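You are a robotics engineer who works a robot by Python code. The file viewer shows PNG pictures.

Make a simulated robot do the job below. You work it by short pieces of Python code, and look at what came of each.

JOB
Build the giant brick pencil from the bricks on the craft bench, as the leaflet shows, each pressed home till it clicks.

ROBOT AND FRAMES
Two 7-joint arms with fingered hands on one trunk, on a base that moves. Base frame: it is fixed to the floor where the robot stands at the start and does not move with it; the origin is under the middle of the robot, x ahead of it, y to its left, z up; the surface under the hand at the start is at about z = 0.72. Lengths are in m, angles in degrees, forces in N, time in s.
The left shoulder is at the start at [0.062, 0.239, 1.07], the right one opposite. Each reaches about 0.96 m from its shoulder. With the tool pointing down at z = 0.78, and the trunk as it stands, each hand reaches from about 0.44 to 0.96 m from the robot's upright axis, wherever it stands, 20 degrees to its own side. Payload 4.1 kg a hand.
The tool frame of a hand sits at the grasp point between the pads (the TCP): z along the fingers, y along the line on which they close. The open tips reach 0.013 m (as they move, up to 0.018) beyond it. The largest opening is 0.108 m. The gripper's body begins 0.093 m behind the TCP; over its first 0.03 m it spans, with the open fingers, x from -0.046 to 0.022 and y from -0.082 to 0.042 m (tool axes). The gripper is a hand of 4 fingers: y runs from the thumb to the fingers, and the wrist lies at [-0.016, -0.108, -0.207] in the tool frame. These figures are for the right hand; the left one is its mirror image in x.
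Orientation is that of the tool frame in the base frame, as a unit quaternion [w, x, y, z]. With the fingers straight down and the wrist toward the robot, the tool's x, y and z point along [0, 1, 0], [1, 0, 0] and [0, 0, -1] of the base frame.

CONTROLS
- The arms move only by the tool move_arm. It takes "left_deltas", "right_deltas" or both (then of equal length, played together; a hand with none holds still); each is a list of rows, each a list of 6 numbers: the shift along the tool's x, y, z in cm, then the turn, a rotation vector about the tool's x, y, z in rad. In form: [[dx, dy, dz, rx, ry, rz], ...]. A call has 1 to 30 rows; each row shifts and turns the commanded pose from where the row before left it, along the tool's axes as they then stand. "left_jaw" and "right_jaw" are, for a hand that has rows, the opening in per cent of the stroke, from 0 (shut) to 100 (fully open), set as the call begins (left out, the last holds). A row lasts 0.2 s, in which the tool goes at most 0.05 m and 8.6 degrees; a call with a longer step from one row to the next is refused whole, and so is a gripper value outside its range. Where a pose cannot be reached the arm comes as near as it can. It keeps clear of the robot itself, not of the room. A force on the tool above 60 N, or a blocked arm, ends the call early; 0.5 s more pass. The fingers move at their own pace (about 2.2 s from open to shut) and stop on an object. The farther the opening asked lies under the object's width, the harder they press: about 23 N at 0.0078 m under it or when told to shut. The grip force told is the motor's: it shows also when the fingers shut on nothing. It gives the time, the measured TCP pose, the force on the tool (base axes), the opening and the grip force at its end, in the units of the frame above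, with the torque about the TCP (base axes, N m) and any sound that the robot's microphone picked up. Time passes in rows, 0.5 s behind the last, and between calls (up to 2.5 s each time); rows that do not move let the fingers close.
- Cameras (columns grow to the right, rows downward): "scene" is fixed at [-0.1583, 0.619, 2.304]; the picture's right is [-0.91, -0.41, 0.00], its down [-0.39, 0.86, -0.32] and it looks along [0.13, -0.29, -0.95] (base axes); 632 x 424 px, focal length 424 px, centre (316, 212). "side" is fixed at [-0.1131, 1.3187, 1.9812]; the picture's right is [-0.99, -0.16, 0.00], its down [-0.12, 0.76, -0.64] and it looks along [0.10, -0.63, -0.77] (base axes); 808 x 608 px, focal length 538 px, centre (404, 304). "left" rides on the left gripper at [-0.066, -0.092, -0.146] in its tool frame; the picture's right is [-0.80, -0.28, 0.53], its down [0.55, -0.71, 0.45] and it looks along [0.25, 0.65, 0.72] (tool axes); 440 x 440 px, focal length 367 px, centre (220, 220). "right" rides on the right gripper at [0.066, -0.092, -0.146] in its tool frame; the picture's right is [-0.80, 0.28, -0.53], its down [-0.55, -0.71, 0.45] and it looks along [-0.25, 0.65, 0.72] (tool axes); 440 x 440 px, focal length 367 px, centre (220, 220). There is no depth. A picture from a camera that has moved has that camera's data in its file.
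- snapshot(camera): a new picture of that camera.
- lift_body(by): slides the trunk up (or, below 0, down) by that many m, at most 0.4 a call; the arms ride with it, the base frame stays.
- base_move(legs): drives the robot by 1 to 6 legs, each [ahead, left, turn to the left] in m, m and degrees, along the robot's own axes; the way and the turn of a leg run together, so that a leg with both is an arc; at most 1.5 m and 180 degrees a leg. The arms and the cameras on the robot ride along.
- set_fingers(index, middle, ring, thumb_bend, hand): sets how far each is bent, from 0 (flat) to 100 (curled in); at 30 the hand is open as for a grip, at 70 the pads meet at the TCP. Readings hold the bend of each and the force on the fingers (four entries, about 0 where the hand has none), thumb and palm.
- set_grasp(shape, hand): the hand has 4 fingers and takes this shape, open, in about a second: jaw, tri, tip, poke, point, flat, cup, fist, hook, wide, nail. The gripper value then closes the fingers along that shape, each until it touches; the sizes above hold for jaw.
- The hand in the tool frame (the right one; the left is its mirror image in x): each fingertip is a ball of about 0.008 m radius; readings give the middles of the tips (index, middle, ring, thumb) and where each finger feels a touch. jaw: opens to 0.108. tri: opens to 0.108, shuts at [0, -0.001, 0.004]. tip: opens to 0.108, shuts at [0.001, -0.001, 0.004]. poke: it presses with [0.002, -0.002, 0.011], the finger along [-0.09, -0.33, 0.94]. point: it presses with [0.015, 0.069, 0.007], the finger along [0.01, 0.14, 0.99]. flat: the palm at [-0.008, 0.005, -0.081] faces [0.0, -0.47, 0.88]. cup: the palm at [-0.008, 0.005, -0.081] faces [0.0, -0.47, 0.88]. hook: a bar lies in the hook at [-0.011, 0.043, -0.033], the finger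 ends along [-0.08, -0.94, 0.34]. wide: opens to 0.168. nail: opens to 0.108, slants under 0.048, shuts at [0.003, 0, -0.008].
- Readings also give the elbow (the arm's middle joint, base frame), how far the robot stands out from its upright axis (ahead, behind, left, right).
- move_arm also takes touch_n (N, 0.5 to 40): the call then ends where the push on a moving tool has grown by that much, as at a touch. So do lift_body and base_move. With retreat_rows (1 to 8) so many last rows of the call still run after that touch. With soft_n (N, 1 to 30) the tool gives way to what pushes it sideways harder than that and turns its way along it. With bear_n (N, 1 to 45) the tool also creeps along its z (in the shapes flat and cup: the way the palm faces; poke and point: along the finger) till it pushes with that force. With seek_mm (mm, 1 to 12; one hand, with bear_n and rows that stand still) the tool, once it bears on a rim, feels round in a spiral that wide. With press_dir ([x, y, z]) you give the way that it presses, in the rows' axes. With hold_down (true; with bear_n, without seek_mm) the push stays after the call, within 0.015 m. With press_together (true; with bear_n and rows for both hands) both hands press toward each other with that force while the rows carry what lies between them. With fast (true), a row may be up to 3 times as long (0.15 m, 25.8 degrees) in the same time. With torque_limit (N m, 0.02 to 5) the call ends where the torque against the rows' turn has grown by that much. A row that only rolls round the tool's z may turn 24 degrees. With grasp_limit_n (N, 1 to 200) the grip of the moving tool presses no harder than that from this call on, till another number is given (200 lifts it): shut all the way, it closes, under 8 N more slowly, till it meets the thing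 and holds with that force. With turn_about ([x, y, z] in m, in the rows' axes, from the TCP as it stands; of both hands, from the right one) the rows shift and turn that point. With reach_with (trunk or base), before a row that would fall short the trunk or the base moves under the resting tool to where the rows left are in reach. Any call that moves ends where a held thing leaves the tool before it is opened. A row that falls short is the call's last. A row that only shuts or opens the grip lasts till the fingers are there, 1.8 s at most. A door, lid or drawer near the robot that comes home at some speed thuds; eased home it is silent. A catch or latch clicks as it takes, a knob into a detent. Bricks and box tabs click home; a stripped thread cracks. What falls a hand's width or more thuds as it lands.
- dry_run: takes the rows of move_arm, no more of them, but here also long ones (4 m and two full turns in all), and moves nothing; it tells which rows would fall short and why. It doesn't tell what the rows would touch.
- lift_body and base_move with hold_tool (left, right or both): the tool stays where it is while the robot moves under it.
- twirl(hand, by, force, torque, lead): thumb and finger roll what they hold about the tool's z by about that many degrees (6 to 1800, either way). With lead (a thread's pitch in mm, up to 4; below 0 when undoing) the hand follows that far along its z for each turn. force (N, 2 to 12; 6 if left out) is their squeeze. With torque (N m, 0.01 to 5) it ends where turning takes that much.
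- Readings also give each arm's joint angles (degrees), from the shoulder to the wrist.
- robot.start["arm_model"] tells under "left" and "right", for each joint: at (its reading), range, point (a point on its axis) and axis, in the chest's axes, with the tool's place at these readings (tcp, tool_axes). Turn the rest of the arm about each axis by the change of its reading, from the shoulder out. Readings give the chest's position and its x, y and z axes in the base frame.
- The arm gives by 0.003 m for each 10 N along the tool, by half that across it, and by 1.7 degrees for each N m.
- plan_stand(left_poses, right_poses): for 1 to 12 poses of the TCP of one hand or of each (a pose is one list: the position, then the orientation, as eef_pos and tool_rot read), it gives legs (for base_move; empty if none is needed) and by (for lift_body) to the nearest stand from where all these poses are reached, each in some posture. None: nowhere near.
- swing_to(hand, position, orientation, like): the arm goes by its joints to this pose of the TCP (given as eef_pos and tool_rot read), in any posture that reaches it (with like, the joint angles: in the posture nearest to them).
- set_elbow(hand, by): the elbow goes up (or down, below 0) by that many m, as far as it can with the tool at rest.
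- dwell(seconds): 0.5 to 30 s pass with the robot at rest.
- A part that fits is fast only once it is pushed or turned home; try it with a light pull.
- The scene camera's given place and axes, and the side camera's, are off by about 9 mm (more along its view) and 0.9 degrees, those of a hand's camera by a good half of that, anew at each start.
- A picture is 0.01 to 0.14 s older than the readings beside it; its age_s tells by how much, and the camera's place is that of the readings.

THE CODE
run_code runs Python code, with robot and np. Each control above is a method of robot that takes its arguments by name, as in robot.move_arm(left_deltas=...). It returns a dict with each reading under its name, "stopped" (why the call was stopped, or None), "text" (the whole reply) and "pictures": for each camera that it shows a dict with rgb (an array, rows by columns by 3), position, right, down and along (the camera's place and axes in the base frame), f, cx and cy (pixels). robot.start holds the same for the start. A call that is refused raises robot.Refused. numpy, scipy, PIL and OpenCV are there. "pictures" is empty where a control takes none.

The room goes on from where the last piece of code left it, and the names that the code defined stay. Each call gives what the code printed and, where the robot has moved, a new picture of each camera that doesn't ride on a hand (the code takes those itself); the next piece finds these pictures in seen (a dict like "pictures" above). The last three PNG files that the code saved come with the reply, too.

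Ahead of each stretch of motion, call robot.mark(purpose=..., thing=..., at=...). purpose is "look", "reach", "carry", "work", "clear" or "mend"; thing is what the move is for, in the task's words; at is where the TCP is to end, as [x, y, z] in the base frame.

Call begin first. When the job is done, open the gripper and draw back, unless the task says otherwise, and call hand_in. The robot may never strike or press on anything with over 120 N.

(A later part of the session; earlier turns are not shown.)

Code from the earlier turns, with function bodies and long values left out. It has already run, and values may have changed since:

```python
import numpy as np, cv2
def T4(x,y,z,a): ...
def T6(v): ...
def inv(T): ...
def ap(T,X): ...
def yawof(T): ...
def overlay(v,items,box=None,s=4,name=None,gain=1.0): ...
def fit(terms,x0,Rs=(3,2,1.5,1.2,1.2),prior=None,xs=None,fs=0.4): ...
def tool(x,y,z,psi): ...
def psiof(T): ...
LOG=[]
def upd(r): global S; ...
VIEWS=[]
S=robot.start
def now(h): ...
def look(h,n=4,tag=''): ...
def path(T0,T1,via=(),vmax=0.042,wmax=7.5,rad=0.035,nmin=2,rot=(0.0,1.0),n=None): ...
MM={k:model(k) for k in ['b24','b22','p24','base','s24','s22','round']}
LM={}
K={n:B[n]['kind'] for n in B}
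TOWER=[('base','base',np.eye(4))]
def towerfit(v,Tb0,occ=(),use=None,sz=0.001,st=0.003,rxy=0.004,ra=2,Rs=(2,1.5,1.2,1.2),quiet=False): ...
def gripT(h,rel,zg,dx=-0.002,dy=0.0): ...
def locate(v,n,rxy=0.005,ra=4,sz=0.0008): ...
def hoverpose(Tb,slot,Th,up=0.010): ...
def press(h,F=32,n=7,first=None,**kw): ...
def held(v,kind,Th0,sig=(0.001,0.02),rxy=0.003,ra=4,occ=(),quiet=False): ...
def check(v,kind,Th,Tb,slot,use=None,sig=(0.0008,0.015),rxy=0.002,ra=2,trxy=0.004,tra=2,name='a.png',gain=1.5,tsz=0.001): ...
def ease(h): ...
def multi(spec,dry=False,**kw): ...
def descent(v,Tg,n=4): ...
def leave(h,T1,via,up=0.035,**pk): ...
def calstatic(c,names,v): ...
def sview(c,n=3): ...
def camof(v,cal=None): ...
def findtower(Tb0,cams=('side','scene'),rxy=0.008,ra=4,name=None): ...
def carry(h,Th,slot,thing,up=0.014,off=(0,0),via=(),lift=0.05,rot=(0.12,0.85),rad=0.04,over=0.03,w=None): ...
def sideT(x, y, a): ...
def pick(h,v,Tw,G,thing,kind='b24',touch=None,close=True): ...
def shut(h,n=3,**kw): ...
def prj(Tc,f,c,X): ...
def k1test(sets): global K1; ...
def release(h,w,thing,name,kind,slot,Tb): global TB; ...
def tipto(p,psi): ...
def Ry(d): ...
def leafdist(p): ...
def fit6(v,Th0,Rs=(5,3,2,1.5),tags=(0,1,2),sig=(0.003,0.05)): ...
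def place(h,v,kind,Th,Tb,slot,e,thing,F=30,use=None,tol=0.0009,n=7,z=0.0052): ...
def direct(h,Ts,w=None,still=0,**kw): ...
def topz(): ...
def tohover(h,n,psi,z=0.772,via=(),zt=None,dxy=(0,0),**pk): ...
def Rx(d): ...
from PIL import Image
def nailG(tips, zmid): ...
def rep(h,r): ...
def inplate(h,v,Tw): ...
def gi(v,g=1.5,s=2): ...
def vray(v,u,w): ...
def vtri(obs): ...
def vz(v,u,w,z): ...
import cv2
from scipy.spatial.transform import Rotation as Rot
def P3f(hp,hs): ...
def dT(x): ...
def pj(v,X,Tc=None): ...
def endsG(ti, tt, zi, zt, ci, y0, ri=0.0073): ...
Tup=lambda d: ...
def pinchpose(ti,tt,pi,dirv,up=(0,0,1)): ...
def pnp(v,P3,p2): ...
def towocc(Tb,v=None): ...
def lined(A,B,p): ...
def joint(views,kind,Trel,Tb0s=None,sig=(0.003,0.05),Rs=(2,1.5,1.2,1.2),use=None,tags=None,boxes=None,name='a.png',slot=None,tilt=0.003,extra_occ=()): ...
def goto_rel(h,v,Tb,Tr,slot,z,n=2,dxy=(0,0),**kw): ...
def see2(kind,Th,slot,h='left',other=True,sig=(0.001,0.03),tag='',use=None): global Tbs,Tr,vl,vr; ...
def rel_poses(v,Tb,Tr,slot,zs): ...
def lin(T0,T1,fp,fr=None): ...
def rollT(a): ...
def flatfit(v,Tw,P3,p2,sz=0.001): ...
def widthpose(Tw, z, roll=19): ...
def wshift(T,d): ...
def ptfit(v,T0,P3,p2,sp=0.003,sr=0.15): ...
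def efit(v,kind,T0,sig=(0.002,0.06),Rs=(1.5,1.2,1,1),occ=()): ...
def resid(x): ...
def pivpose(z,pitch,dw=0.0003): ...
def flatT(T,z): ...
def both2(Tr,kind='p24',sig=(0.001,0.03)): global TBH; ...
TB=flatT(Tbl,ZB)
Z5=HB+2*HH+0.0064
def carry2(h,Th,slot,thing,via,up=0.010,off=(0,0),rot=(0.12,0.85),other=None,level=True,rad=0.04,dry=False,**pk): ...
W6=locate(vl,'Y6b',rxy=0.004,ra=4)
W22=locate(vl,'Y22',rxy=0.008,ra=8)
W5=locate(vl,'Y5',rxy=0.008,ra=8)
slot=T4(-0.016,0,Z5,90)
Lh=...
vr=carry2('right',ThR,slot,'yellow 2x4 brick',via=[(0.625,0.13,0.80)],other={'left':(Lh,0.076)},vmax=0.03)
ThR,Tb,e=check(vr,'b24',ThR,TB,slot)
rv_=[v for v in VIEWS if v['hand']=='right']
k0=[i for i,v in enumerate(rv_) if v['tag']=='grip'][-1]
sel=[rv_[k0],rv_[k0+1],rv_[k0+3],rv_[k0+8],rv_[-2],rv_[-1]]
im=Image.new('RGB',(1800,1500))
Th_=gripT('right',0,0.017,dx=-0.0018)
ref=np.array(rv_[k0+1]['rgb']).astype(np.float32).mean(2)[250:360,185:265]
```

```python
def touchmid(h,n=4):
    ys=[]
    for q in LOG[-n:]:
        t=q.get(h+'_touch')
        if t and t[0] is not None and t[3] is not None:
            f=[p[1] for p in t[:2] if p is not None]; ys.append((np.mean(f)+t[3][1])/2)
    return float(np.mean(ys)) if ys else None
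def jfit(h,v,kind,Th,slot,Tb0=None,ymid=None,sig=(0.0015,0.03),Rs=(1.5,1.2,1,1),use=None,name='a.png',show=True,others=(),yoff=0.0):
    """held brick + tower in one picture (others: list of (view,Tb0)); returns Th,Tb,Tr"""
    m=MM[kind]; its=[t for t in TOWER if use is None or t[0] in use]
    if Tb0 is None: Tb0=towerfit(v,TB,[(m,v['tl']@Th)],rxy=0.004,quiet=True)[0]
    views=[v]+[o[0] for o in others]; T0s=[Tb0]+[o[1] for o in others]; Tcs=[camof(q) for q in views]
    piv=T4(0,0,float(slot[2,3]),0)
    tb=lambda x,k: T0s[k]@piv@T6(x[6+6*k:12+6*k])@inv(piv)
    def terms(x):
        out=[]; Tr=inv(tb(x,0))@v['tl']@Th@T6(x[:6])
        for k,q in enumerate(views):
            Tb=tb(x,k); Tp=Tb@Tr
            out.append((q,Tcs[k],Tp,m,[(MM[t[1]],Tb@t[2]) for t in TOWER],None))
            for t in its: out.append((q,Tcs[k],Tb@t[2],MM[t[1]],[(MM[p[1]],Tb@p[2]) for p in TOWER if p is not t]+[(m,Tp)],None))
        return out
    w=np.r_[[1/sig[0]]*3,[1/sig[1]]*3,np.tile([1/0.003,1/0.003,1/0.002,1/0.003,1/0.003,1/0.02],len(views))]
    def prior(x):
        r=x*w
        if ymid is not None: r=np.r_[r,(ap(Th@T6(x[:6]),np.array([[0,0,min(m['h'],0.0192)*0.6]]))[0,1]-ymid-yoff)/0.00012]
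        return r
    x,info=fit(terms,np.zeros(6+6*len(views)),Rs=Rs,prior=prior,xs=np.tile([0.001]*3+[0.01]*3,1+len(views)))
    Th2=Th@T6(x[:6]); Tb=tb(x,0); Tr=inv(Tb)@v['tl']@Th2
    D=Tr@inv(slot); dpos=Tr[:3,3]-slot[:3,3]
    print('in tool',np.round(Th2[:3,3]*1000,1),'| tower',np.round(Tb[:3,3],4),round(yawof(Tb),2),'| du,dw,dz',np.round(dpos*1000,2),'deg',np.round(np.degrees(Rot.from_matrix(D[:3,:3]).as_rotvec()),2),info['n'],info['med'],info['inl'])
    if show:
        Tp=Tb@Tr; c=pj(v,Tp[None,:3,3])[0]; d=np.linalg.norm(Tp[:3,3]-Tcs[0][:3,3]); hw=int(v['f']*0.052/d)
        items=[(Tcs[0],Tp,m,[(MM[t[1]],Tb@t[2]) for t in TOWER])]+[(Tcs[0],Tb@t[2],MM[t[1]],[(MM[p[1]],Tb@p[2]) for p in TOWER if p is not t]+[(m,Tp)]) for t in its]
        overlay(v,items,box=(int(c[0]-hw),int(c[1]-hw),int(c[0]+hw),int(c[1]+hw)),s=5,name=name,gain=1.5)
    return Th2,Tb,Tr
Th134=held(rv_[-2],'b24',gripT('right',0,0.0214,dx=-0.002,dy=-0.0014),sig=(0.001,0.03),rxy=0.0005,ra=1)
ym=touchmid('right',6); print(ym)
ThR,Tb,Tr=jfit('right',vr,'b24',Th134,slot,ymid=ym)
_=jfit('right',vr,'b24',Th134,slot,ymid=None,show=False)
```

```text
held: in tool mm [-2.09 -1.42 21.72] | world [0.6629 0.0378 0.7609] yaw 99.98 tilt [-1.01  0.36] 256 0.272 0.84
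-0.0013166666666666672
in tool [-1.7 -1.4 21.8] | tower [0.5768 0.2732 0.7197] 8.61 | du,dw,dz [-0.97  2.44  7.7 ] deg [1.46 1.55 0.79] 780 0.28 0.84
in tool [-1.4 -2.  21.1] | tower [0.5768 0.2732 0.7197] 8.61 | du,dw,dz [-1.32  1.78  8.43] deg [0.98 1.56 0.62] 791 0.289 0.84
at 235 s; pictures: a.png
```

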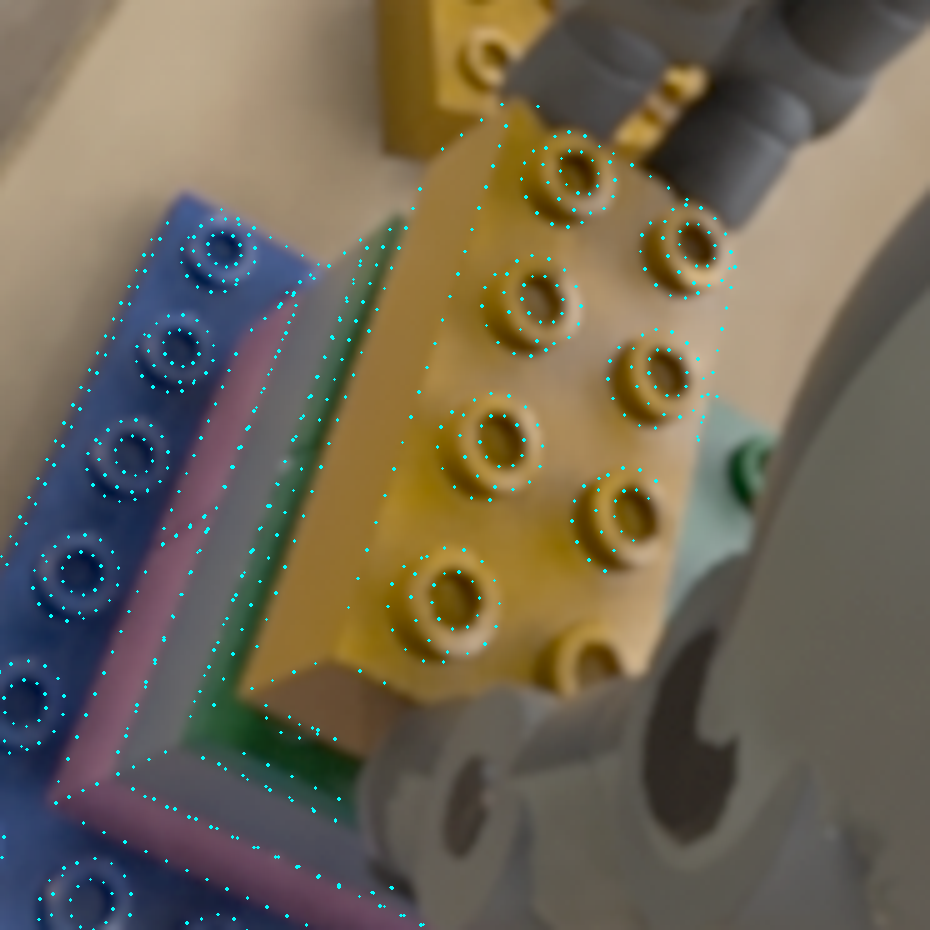

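```python
import inspect
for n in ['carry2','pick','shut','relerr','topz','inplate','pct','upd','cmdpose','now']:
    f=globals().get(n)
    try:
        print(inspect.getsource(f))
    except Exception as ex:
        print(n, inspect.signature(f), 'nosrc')
print(LM); print(K); print([ (t[0],t[1],t[2][:3,3].round(4),round(yawof(t[2]))) for t in TOWER])
```

```text
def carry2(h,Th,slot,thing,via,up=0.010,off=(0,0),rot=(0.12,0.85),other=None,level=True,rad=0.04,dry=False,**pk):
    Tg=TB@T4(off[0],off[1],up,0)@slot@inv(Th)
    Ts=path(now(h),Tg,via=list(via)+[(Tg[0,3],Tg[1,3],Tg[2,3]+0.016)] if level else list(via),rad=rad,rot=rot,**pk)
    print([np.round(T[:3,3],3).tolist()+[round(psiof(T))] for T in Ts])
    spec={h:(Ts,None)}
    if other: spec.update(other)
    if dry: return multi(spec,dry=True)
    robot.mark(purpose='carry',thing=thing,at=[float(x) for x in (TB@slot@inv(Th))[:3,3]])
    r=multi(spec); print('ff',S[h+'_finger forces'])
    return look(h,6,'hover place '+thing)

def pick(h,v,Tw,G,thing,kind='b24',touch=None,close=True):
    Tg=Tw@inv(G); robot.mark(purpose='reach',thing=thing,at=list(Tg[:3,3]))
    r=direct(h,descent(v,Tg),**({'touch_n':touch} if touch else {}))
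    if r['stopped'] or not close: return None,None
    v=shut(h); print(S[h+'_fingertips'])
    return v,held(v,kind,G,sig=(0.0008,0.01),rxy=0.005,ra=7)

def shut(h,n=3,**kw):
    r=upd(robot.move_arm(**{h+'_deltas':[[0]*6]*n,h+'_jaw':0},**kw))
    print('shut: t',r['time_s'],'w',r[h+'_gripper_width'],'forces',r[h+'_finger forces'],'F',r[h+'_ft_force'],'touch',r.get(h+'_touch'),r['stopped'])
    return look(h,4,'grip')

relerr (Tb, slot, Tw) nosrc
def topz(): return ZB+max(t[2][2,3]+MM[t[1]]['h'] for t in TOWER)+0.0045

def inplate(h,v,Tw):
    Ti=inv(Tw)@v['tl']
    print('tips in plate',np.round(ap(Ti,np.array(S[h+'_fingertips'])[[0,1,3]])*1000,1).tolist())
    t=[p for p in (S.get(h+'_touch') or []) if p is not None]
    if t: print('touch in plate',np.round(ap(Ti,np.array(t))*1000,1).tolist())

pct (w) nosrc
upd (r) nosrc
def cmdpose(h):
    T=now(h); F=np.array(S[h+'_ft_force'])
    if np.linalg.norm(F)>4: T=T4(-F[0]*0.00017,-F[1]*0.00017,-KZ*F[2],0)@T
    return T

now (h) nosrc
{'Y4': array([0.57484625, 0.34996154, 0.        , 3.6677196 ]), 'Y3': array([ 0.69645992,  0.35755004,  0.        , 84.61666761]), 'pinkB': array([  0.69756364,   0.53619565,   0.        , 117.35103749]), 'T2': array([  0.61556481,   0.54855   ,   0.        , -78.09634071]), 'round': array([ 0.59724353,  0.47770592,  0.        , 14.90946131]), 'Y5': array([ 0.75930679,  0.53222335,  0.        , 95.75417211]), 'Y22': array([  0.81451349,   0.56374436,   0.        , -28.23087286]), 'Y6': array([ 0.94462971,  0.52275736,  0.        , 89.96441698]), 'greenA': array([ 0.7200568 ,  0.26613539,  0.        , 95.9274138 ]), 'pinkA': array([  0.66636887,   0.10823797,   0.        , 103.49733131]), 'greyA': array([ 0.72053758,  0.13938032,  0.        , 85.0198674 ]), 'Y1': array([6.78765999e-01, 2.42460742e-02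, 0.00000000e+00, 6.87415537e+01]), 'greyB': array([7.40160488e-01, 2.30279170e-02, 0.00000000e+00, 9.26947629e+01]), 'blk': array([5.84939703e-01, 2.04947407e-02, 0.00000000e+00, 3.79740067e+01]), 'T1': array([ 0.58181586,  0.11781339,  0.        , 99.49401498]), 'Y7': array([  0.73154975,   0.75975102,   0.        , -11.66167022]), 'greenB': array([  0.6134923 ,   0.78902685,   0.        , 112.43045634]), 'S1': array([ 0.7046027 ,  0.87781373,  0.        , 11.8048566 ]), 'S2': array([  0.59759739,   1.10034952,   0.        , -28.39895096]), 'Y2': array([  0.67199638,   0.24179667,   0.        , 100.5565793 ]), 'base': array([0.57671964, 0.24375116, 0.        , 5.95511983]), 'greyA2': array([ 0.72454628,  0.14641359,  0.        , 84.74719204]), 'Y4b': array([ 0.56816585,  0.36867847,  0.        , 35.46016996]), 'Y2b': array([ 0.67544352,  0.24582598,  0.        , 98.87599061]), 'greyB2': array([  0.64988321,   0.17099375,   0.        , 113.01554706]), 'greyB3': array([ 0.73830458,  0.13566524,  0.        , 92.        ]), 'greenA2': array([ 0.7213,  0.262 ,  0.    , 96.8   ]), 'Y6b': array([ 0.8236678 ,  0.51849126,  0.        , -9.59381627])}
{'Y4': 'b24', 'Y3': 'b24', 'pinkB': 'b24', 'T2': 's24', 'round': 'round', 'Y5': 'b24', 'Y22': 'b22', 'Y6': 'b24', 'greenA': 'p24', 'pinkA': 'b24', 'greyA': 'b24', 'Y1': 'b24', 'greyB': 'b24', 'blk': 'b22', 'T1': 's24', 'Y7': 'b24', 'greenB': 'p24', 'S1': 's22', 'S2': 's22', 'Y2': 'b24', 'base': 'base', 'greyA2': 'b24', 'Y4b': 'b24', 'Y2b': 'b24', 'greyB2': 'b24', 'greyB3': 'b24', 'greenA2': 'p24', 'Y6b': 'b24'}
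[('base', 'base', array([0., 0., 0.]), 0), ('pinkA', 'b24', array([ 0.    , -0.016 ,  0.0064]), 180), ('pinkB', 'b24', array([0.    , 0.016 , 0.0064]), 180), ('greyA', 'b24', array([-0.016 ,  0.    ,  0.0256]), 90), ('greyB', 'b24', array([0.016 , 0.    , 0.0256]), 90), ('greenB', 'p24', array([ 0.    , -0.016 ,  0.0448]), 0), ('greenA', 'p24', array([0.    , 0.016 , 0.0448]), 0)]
at 235 s; pictures: none, as the robot has not moved
```

```python
vr=look('right',6,'hover5a')
ThR,Tb,Tr=jfit('right',vr,'b24',ThR,slot,Tb0=Tb,ymid=touchmid('right'),use=['greyA','greyB','greenA','greenB'],name='a.png')
vl=look('left',6,'hoverY5')
TwY5=locate(vl,'Y5')
overlay(vl,[(camof(vl),TwY5,MM['b24'])],s=2,name='b.png',gain=1.3)
print(now('right')[:3,3],psiof(now('right')),now('left')[:3,3],psiof(now('left')))
print(S['right_finger forces'],S['right_touch'])
```

```text
in tool [-1.6 -1.4 21.7] | tower [0.5769 0.2734 0.7193] 8.62 | du,dw,dz [-1.26  2.2   8.19] deg [1.44 1.88 0.79] 365 0.267 0.86
held: in tool mm [ 1.13  1.5  53.27] | world [0.7607 0.531  0.7197] yaw 96.01 tilt [-0.02  0.03] 313 0.253 0.87
[0.55860853 0.27405739 0.80051617] 96.68294084478264 [0.75942877 0.53265189 0.77299568] -84.24184716813352
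[10.8, 11.5, 0.0, 0.1, 22.3, 0.1] [[0.0101, 0.0293, 0.0042], [-0.0106, 0.0313, 0.0044], None, [-0.0038, -0.0331, 0.0029]]
at 235 s; pictures: a.png, b.png
```

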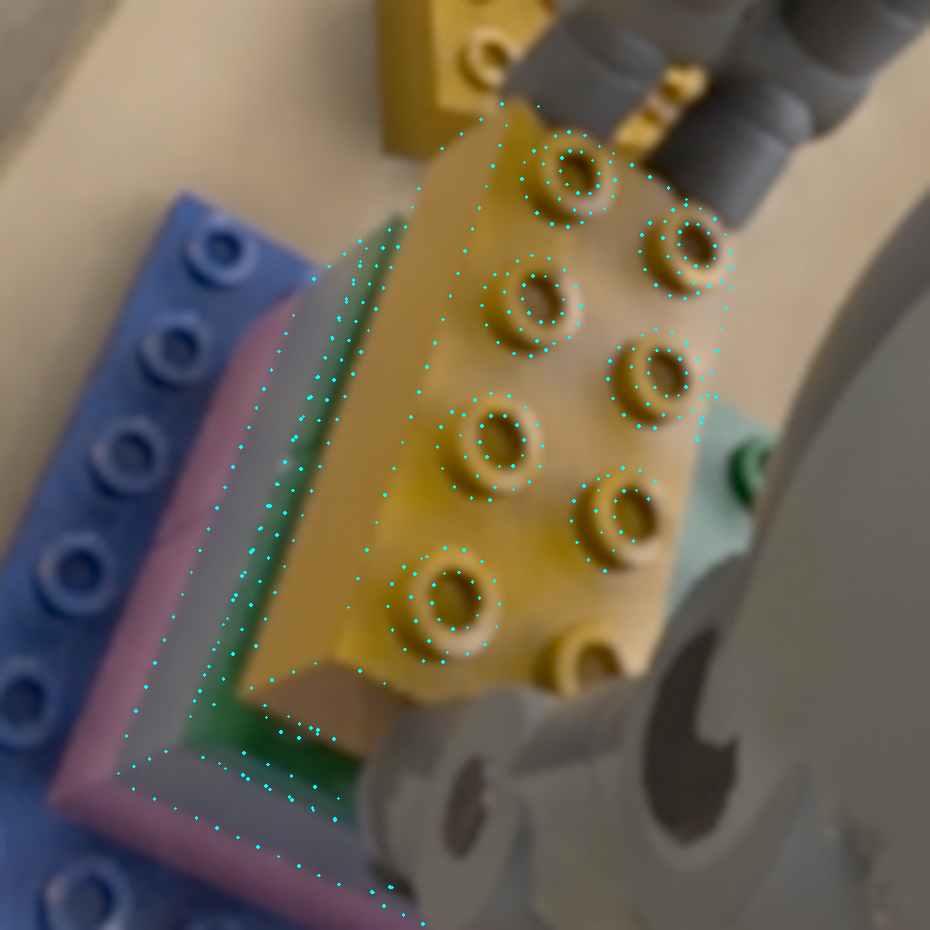

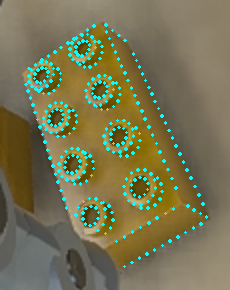

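```python
ThR,Tb,Tr=jfit('right',vr,'b24',ThR,slot,Tb0=Tb,ymid=touchmid('right'),name='a.png')
G5=gripT('left',180,0.0145,dx=-0.0018)
Tg=TwY5@inv(G5); print(Tg[:3,3].round(4),psiof(Tg), G5.round(4))
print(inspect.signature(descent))
```

```text
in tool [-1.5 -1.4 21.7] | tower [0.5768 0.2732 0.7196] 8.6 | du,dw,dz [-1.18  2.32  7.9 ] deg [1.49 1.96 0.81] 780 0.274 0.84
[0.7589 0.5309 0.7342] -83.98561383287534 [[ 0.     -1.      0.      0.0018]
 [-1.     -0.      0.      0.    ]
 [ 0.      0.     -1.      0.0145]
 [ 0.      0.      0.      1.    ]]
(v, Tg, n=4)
at 235 s; pictures: a.png
```

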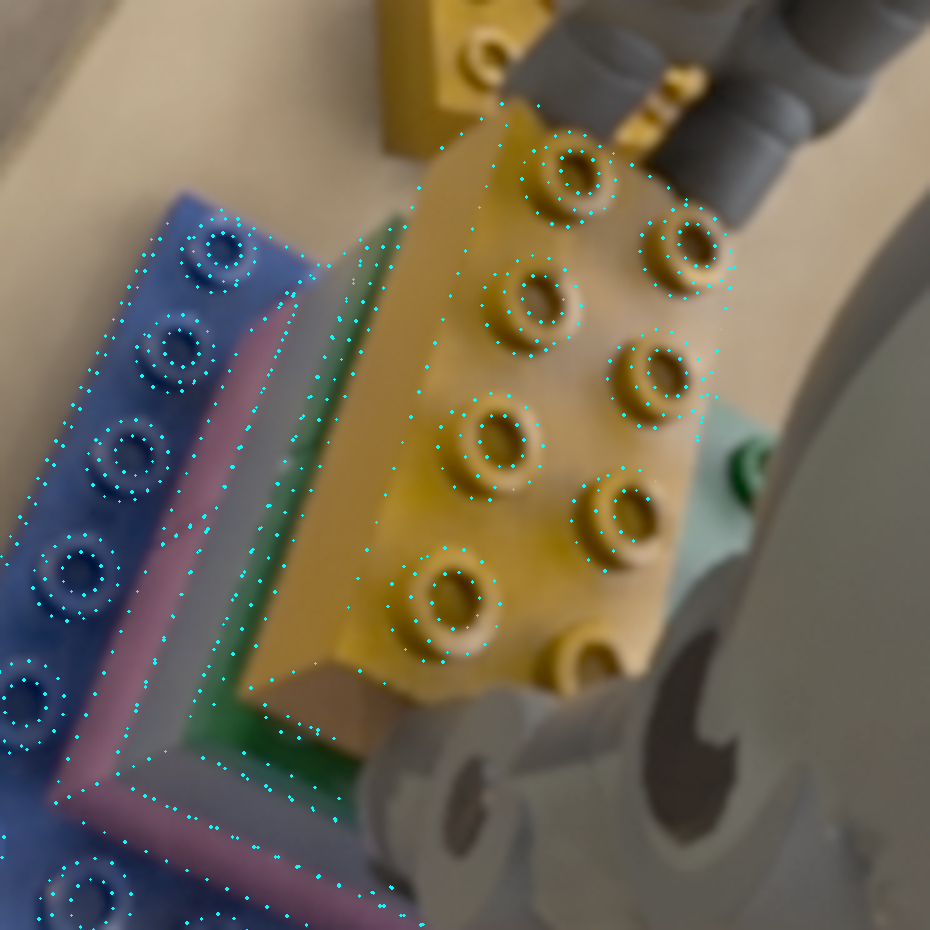

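```python
robot.mark(purpose='carry',thing='yellow 2x4 brick (step 5, near)',at=[float(x) for x in (Tb@slot@inv(ThR))[:3,3]])
r=goto_rel('right',vr,Tb,Tr,slot,0.0053,n=2,dxy=(0.0002,0))
vr=look('right',6,'aligned5a')
ThR,Tb,Tr=jfit('right',vr,'b24',ThR,slot,Tb0=Tb,ymid=touchmid('right'),name='a.png')
_=jfit('right',vr,'b24',ThR,slot,Tb0=Tb,ymid=None,show=False)
rep('right',S)
```

```text
right rows 2 t 236.8 pos [0.5602 0.2725 0.7955] psi 95.64 F [0.2, 0.3, 0.0] w 0.0529 stop None heard None
in tool [-1.5 -1.3 21.9] | tower [0.5775 0.2738 0.7174] 8.71 | du,dw,dz [-0.02 -0.38  4.98] deg [ 0.01  0.41 -0.31] 812 0.273 0.85
in tool [-1.2 -2.1 21. ] | tower [0.5776 0.2738 0.7173] 8.71 | du,dw,dz [-0.41 -1.12  5.98] deg [-0.52  0.2  -0.53] 816 0.271 0.86
t 236.8 None F [0.2, 0.3, 0.0] w 0.0529 grip 22.9 
 tips [[0.0102, 0.0348, 0.0036], [-0.0096, 0.0354, 0.0035], [-0.0266, -0.004, -0.071], [-0.0034, -0.038, 0.003]] 
 ff [10.7, 11.5, 0.0, 0.0, 22.4, 0.0] touch [[0.0104, 0.0307, 0.0048], [-0.0109, 0.0312, 0.0042], None, [-0.0041, -0.0328, 0.003]] heard None pos [0.5587, 0.2724, 0.7973]
at 237 s; pictures: scene, side, a.png
```

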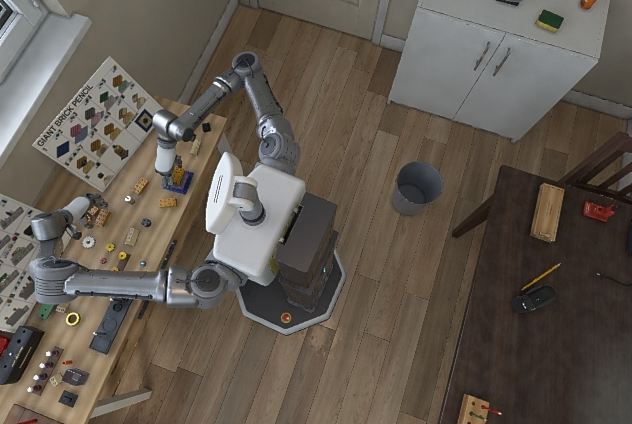

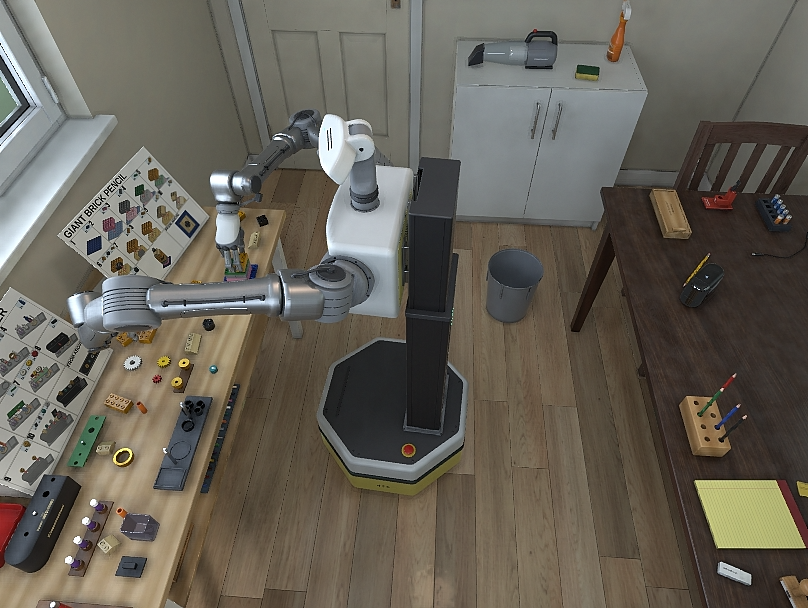

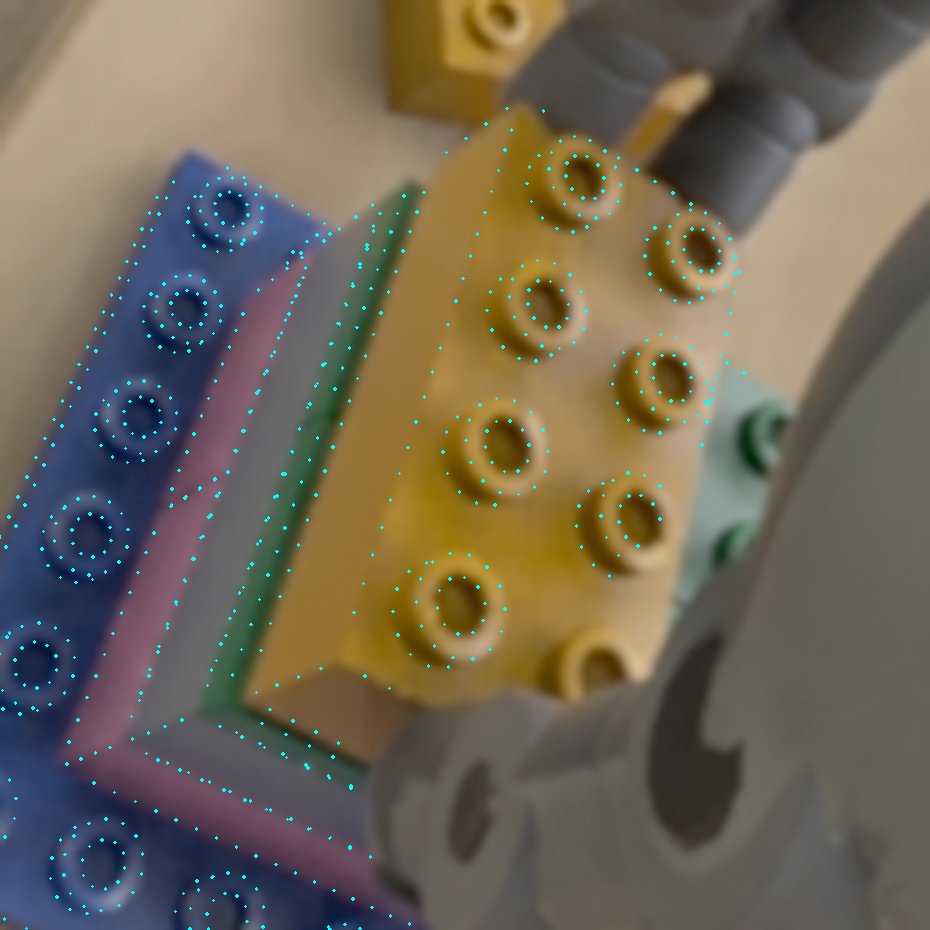

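```python
robot.mark(purpose='work',thing='yellow 2x4 brick (step 5, near)',at=[float(x) for x in now('right')[:3,3]-[0,0,0.005]])
r=press('right',32,7)
vr=look('right',6,'pressed5a')
ThR2,Tb,Tr=jfit('right',vr,'b24',ThR@T4(0,0,0.002,0),slot,Tb0=None,ymid=touchmid('right'),sig=(0.003,0.03),Rs=(2.5,2,1.5,1.2,1),name='a.png')
rep('right',S)
```

```text
press t 238.8 HEARD click F [-1.7, -3.2, 28.1] M [-0.02, -0.07, -0.05] ff [10.8, 12.7, 0.0, 0.1, 26.0, 0.0] touch [[0.009, 0.0296, 0.003], [-0.0094, 0.0304, 0.0024], None, [-0.0042, -0.0343, 0.0026]] None
in tool [-2.2 -1.3 19.4] | tower [0.5783 0.2724 0.7199] 8.39 | du,dw,dz [ 0.95  1.33 -1.57] deg [ 1.29 -0.65  0.46] 769 0.281 0.84
t 238.8 None F [-1.7, -3.2, 28.1] w 0.0542 grip 23.0 
 tips [[0.0101, 0.0345, 0.0041], [-0.0091, 0.0349, 0.003], [-0.0266, -0.004, -0.071], [-0.0037, -0.0387, 0.003]] 
 ff [10.8, 12.7, 0.0, 0.1, 26.0, 0.0] touch [[0.009, 0.0296, 0.003], [-0.0094, 0.0304, 0.0024], None, [-0.0042, -0.0343, 0.0026]] heard click pos [0.5573, 0.2735, 0.7881]
at 239 s; pictures: scene, side, a.png
```

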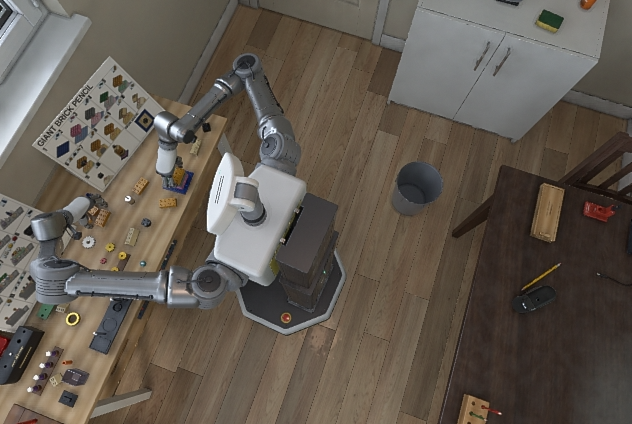

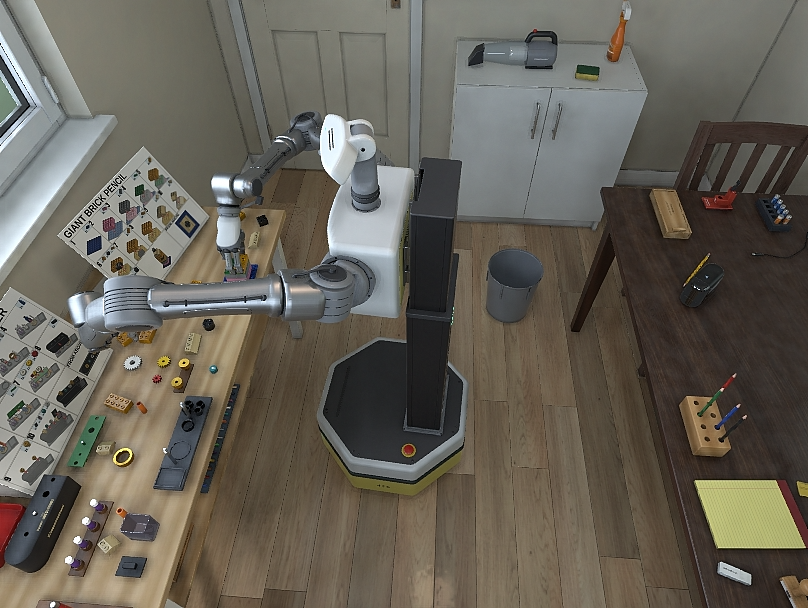

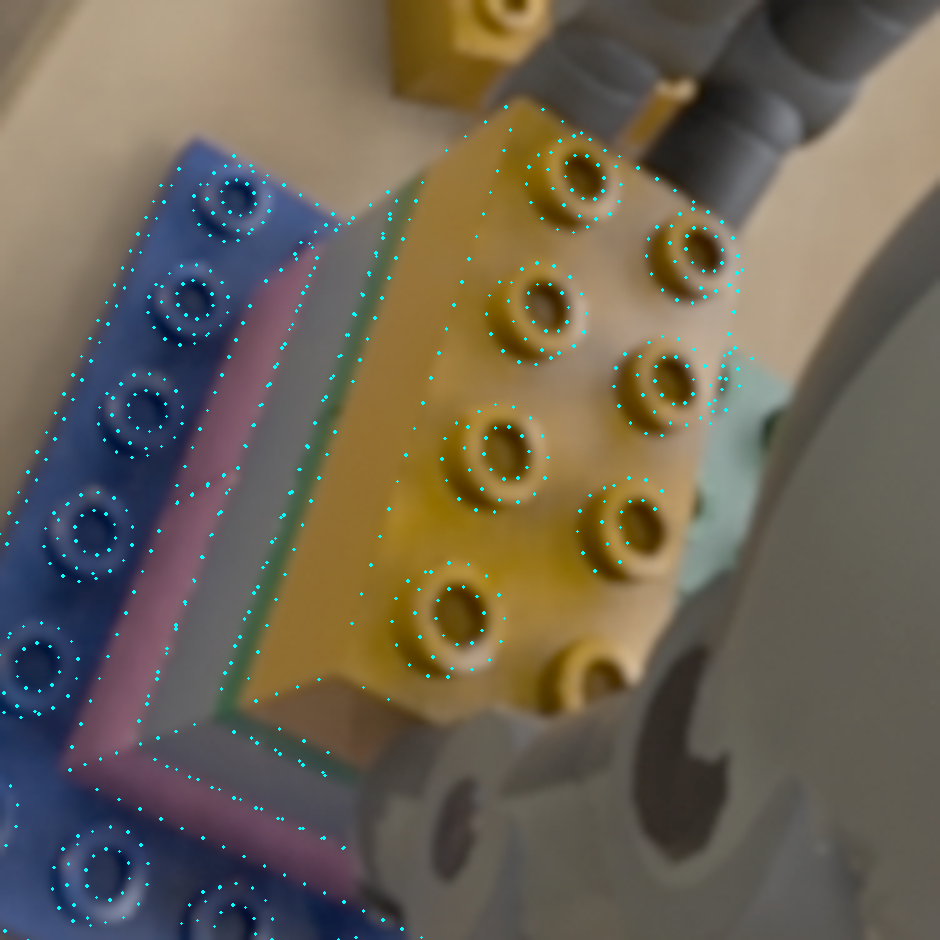

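```python
vr=release('right',0.074,'yellow 2x4 brick (step 5, near)','Y5a','b24',slot,Tb)
print(TB[:3,3].round(4),yawof(TB),topz())
TsR=tohover('right','blk',38,z=0.772,via=[[0.575,0.17,0.826]],vmax=0.04)
Tg=TwY5@inv(G5)
TsL=descent(vl,Tg)
print([np.round(T[:3,3],3).tolist()+[round(psiof(T))] for T in TsR]); print([np.round(T[:3,3],3).tolist() for T in TsL])
multi({'right':(TsR,None),'left':(TsL,None)},dry=True)
```

```text
ease F [0.2, 1.0, 3.1] None None
open t 240.9 w 0.0741 F [0.2, -0.1, -0.3] [0.0, 0.1, 0.0, 0.1, 0.0, 0.1] None
tower top [0.5769 0.271  0.7906] dz mm 0.05 yaw 8.28 tilt [0.04 0.04] 288 0.282 0.9
[0.5769 0.271  0.7201] 8.275802464442227 0.795
[[0.559, 0.271, 0.79, 96], [0.559, 0.271, 0.803, 96], [0.562, 0.256, 0.828, 96], [0.566, 0.227, 0.828, 90], [0.57, 0.203, 0.827, 83], [0.573, 0.179, 0.826, 76], [0.576, 0.155, 0.821, 68], [0.577, 0.133, 0.812, 61], [0.579, 0.11, 0.804, 53], [0.581, 0.087, 0.796, 46], [0.582, 0.064, 0.788, 39], [0.584, 0.033, 0.777, 38], [0.585, 0.02, 0.772, 38]]
[[0.759, 0.533, 0.773], [0.759, 0.532, 0.767], [0.759, 0.531, 0.754], [0.759, 0.531, 0.74], [0.759, 0.531, 0.734]]
every row is in reach
left fingertips at the last pose, as now bent (base frame): [[0.753, 0.484, 0.727], [0.773, 0.486, 0.728], [0.784, 0.54, 0.792], [0.759, 0.575, 0.729]]
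right fingertips at the last pose, as now bent (base frame): [[0.614, 0.056, 0.767], [0.625, 0.042, 0.767], [0.596, -0.004, 0.832], [0.552, -0.01, 0.769]]
at 241 s; pictures: scene, side
```

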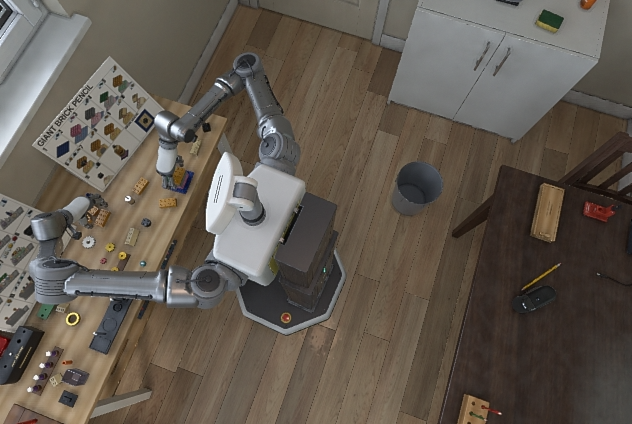

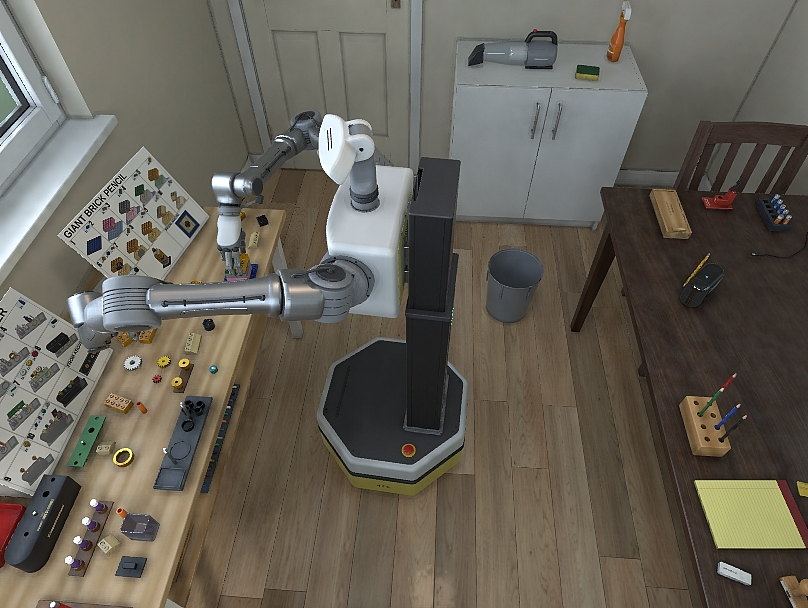

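```python
T0=now('right')
TsR=path(T0,tool(LM['blk'][0],LM['blk'][1],0.772,38),via=[[T0[0,3],T0[1,3],0.832],[0.575,0.17,0.822]],rad=0.014,rot=(0.2,0.9),vmax=0.04)
G5=gripT('left',180,0.0155,dx=-0.0018); Tg=TwY5@inv(G5); TsL=descent(vl,Tg,n=5)
print([np.round(T[:3,3],3).tolist()+[round(psiof(T))] for T in TsR])
robot.mark(purpose='reach',thing='yellow 2x4 brick (step 5, far); black 2x2 brick',at=[float(x) for x in Tg[:3,3]])
r=multi({'right':(TsR,None),'left':(TsL,None)})
vl=look('left',4,'aroundY5'); 
Tw=locate(vl,'Y5'); inplate('left',vl,Tw); rep('left',S)
vr=look('right',6,'hoverblk'); Twb=locate(vr,'blk')
overlay(vr,[(camof(vr),Twb,MM['b22'])],s=4,name='b.png',gain=2.5)
overlay(vl,[(camof(vl),Tw,MM['b24'])],s=3,name='a.png',gain=1.5)
```

```text
[[0.559, 0.271, 0.79, 96], [0.559, 0.271, 0.803, 96], [0.561, 0.261, 0.831, 96], [0.565, 0.232, 0.828, 91], [0.569, 0.206, 0.826, 84], [0.573, 0.181, 0.823, 77], [0.576, 0.156, 0.817, 70], [0.578, 0.132, 0.809, 62], [0.579, 0.108, 0.801, 55], [0.581, 0.083, 0.793, 48], [0.582, 0.059, 0.785, 41], [0.584, 0.033, 0.776, 38], [0.585, 0.02, 0.772, 38]]
right rows 12 t 244.6 pos [0.5848 0.0233 0.7721] err mm [-0.1  2.8  0.1] psi 38.17 tilt [-0.18 -0.23] F [0.1, 0.5, 0.2] w 0.0742 q [ 28.  91. -49. 132.  63. -37.  22.]
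left rows 12 t 244.6 pos [0.7567 0.5296 0.7334] err mm [-2.3 -1.2 -1.8] psi -83.94 tilt [-0.06 -0.26] F [-1.0, 0.5, 2.4] w 0.077 q [  92.   46. -132.   74.    5.   37.   74.]
stop None heard None
held: in tool mm [ 3.5  -0.69 14.08] | world [0.7601 0.5306 0.7193] yaw 95.84 tilt [-0.01  0.04] 220 0.255 0.83
tips in plate [[-46.0, 13.3, 9.3], [-46.9, -5.8, 10.5], [45.7, -1.1, 11.1]]
touch in plate [[-49.3, 17.2, 1.3], [-46.6, -10.6, 2.0]]
t 244.6 None F [-1.0, 0.5, 2.4] w 0.077 grip 0.0 
 tips [[-0.01, 0.0453, 0.005], [0.0091, 0.0463, 0.0038], [0.0271, -0.0075, -0.06], [0.0048, -0.0463, 0.0028]] 
 ff [1.1, 0.9, 0.0, 0.0, 0.1, 0.0] touch [[-0.0139, 0.0486, 0.013], [0.0139, 0.046, 0.0123], None, None] heard None pos [0.7574, 0.5298, 0.7322]
held: in tool mm [-2.1  -0.52 53.41] | world [0.5855 0.0211 0.7187] yaw 37.37 tilt [-0.    0.01] 168 0.281 0.79
at 245 s; pictures: scene, side, b.png, a.png
```

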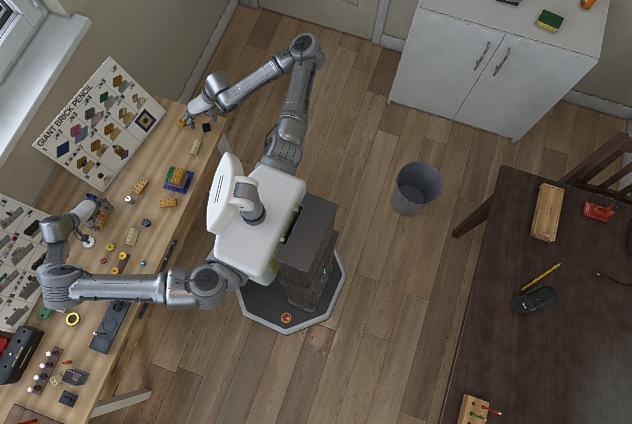

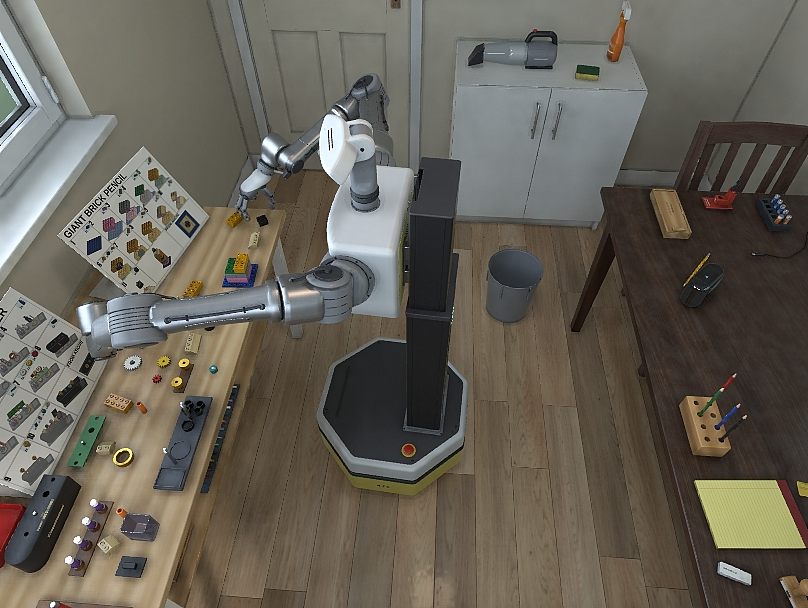

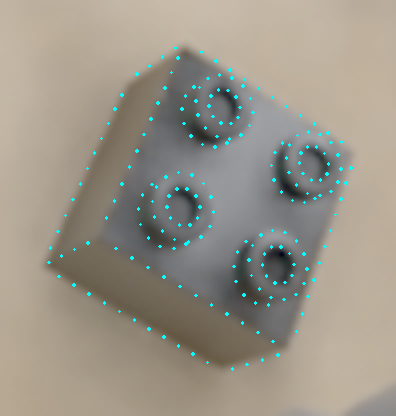

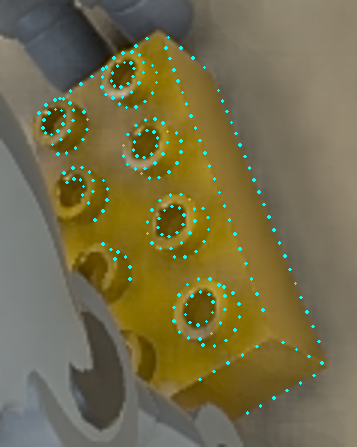

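```python
robot.mark(purpose='reach',thing='yellow 2x4 brick (step 5, far)',at=[0.7592,0.5302,0.7342])
r=upd(robot.move_arm(left_deltas=[[0.22,0,-0.05,0,0,0]]+[[0]*6]*4,left_jaw=0))
rep('left',r)
vl=look('left',6,'grip')
ThL=held(vl,'b24',gripT('left',180,0.0145,dx=-0.0018),sig=(0.0008,0.01),rxy=0.005,ra=7)
inplate('left',vl,vl['tl']@ThL)
overlay(vl,[(camof(vl),vl['tl']@ThL,MM['b24'])],s=4,name='a.png',gain=1.5)
```

```text
t 246.0 None F [-0.2, -0.8, 0.7] w 0.0585 grip 23.1 
 tips [[-0.01, 0.0385, 0.0033], [0.0094, 0.0375, 0.0036], [0.0282, -0.0068, -0.0623], [0.0027, -0.0362, 0.0031]] 
 ff [8.8, 8.8, 0.1, 0.1, 17.4, 0.0] touch [[-0.0101, 0.0335, 0.0049], [0.0085, 0.0327, 0.0042], None, [0.0031, -0.031, 0.003]] heard None pos [0.7604, 0.53, 0.7318]
held: in tool mm [-0.22  1.52 14.25] | world [0.7607 0.5295 0.7191] yaw 95.59 tilt [0.14 0.45] 242 0.246 0.86
tips in plate [[-37.1, 9.5, 10.8], [-35.9, -9.9, 10.5], [37.7, -2.6, 11.3]]
touch in plate [[-32.1, 9.6, 9.2], [-31.1, -9.0, 9.9], [32.5, -3.0, 11.4]]
at 246 s; pictures: scene, side, a.png
```

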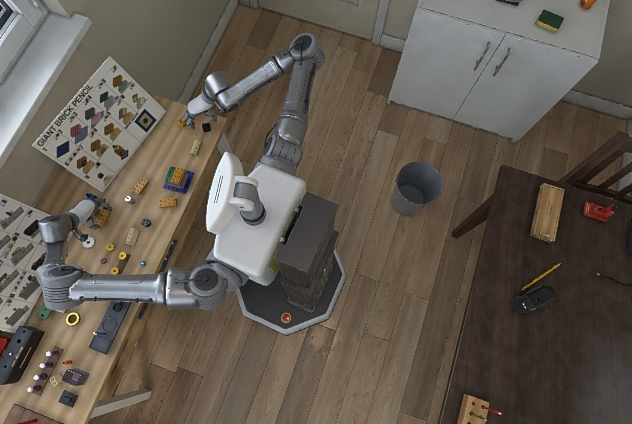

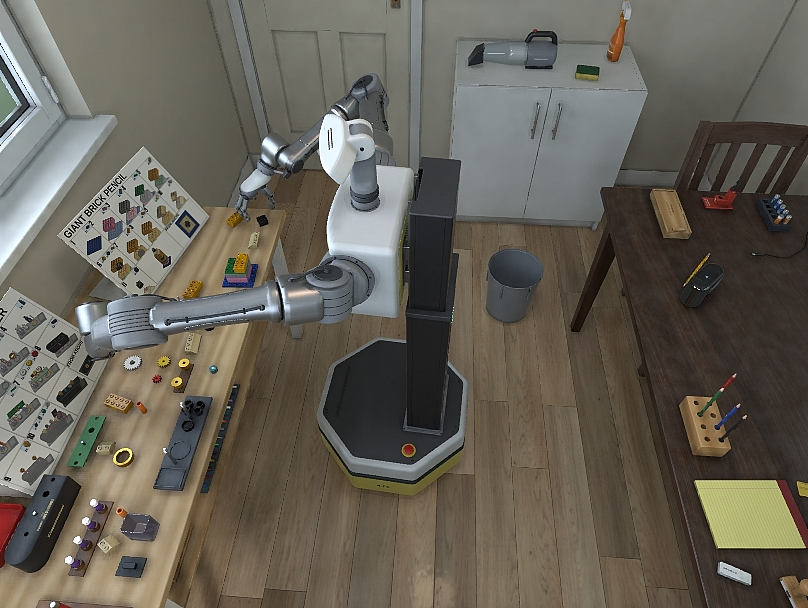

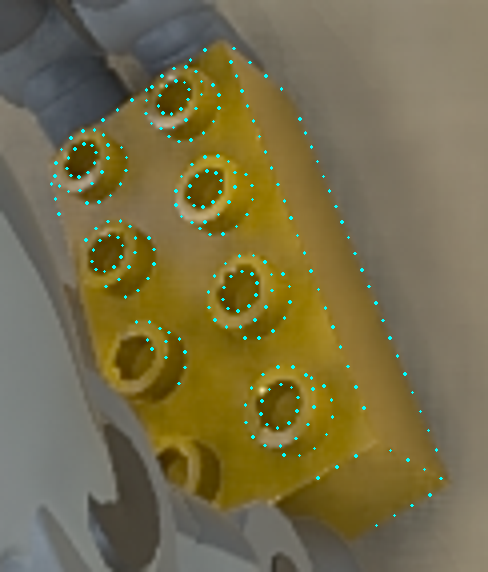

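```python
slot=T4(0.016,0,Z5,90)
T0=now('left')
via=[[T0[0,3],T0[1,3],0.775],[0.762,0.40,0.778],[0.745,0.32,0.785],[0.66,0.283,0.812]]
carry2('left',ThL,slot,'yellow 2x4 brick (step 5, far)',via,up=0.010,off=(0.0025,0),rad=0.03,dry=True,vmax=0.03)
```

```text
[[0.761, 0.531, 0.733, -84], [0.761, 0.531, 0.743, -84], [0.761, 0.525, 0.766, -84], [0.761, 0.499, 0.776, -84], [0.761, 0.471, 0.776, -84], [0.762, 0.442, 0.777, -83], [0.761, 0.414, 0.778, -83], [0.759, 0.386, 0.779, -83], [0.753, 0.358, 0.782, -82], [0.744, 0.331, 0.785, -82], [0.725, 0.312, 0.791, -82], [0.7, 0.301, 0.799, -82], [0.675, 0.29, 0.807, -81], [0.648, 0.282, 0.811, -81], [0.62, 0.278, 0.812, -81], [0.598, 0.275, 0.805, -81], [0.595, 0.275, 0.796, -81]]
every row is in reach
left fingertips at the last pose, as now bent (base frame): [[0.59, 0.235, 0.79], [0.609, 0.238, 0.79], [0.62, 0.284, 0.857], [0.592, 0.31, 0.792]]
at 246 s; pictures: scene, side
```

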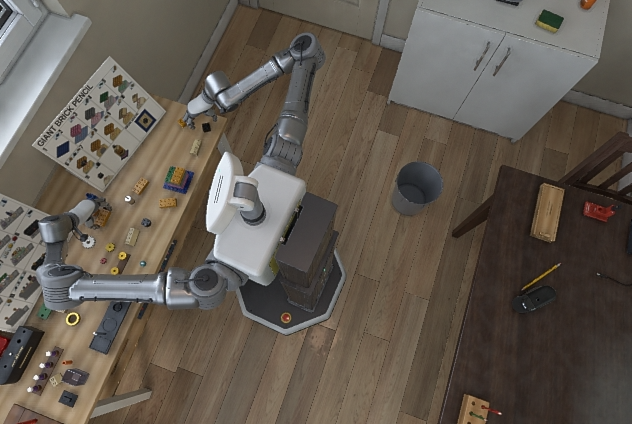

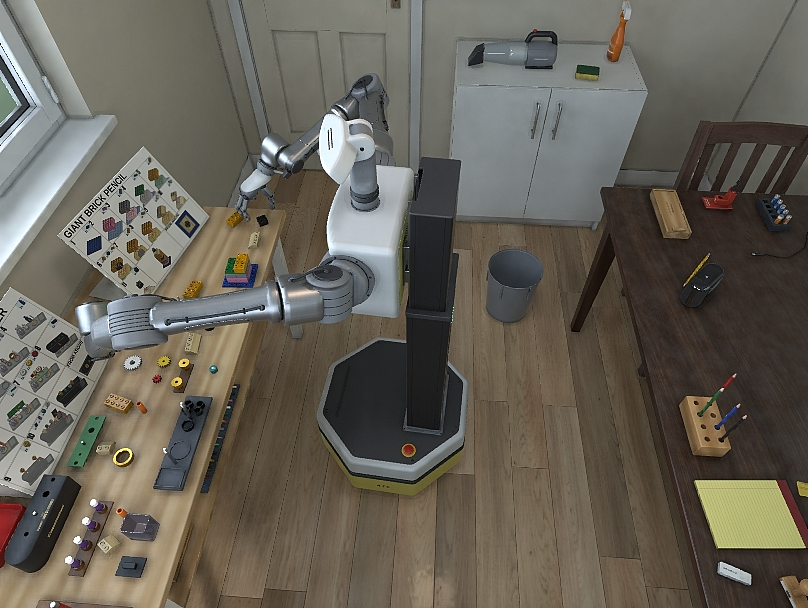

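```python
vl=carry2('left',ThL,slot,'yellow 2x4 brick (step 5, far)',via,up=0.010,off=(0.003,0),rad=0.03,vmax=0.03)
ThL,Tb,e=check(vl,'b24',ThL,TB,slot,name=None,trxy=0.005)
ThL,Tb,Tr=jfit('left',vl,'b24',ThL,slot,Tb0=Tb,ymid=touchmid('left'),name='a.png')
_=jfit('left',vl,'b24',ThL,slot,Tb0=Tb,ymid=None,show=False)
rep('left',S)
```

```text
[[0.761, 0.531, 0.733, -84], [0.761, 0.531, 0.743, -84], [0.761, 0.525, 0.766, -84], [0.761, 0.499, 0.776, -84], [0.761, 0.471, 0.776, -84], [0.762, 0.442, 0.777, -83], [0.761, 0.414, 0.778, -83], [0.759, 0.386, 0.779, -83], [0.753, 0.358, 0.782, -82], [0.745, 0.331, 0.785, -82], [0.725, 0.312, 0.791, -82], [0.701, 0.301, 0.799, -82], [0.675, 0.29, 0.807, -81], [0.649, 0.282, 0.811, -81], [0.62, 0.278, 0.812, -81], [0.598, 0.275, 0.805, -81], [0.596, 0.275, 0.796, -81]]
left rows 16 t 249.7 pos [0.5955 0.2728 0.794 ] err mm [-0.2 -2.4 -1.6] psi -81.14 tilt [-0.16  0.66] F [0.3, 1.0, -0.1] w 0.0541 q [ 110.   30. -128.  105.   -1.    3.  105.]
stop None heard None
ff [10.4, 11.5, 0.1, 0.0, 22.0, 0.0]
held: in tool mm [-0.48  0.88 14.32] | world [0.5951 0.272  0.7796] yaw 98.21 tilt [ 1.39 -0.51] 235 0.338 0.77
tower top [0.5765 0.2713 0.7893] dz mm -1.21 yaw 8.62 tilt [ 0.21 -0.12] 924 0.29 0.79
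brick vs its place: mm [-2.11 -2.5   9.6 ] deg [ 1.11 -0.56 -0.41]
in tool [-0.8  0.9 14.3] | tower [0.5763 0.2714 0.7187] 8.62 | du,dw,dz [ 2.15 -1.97  9.82] deg [ 0.39  1.82 -0.59] 1192 0.273 0.84
in tool [-0.9  0.8 14.3] | tower [0.5763 0.2713 0.7186] 8.62 | du,dw,dz [ 2.   -1.85  9.97] deg [ 0.35  2.08 -0.69] 1193 0.275 0.84
t 249.7 None F [0.3, 1.0, -0.1] w 0.0541 grip 22.6 
 tips [[-0.0099, 0.037, 0.0048], [0.0094, 0.0375, 0.0036], [0.0275, -0.0051, -0.0706], [0.0027, -0.0362, 0.0031]] 
 ff [10.4, 11.5, 0.1, 0.0, 22.0, 0.0] touch [[-0.0098, 0.0328, 0.0038], [0.0088, 0.0329, 0.0043], None, [0.0032, -0.0314, 0.0035]] heard None pos [0.5947, 0.2721, 0.7944]
at 250 s; pictures: scene, side, a.png
```

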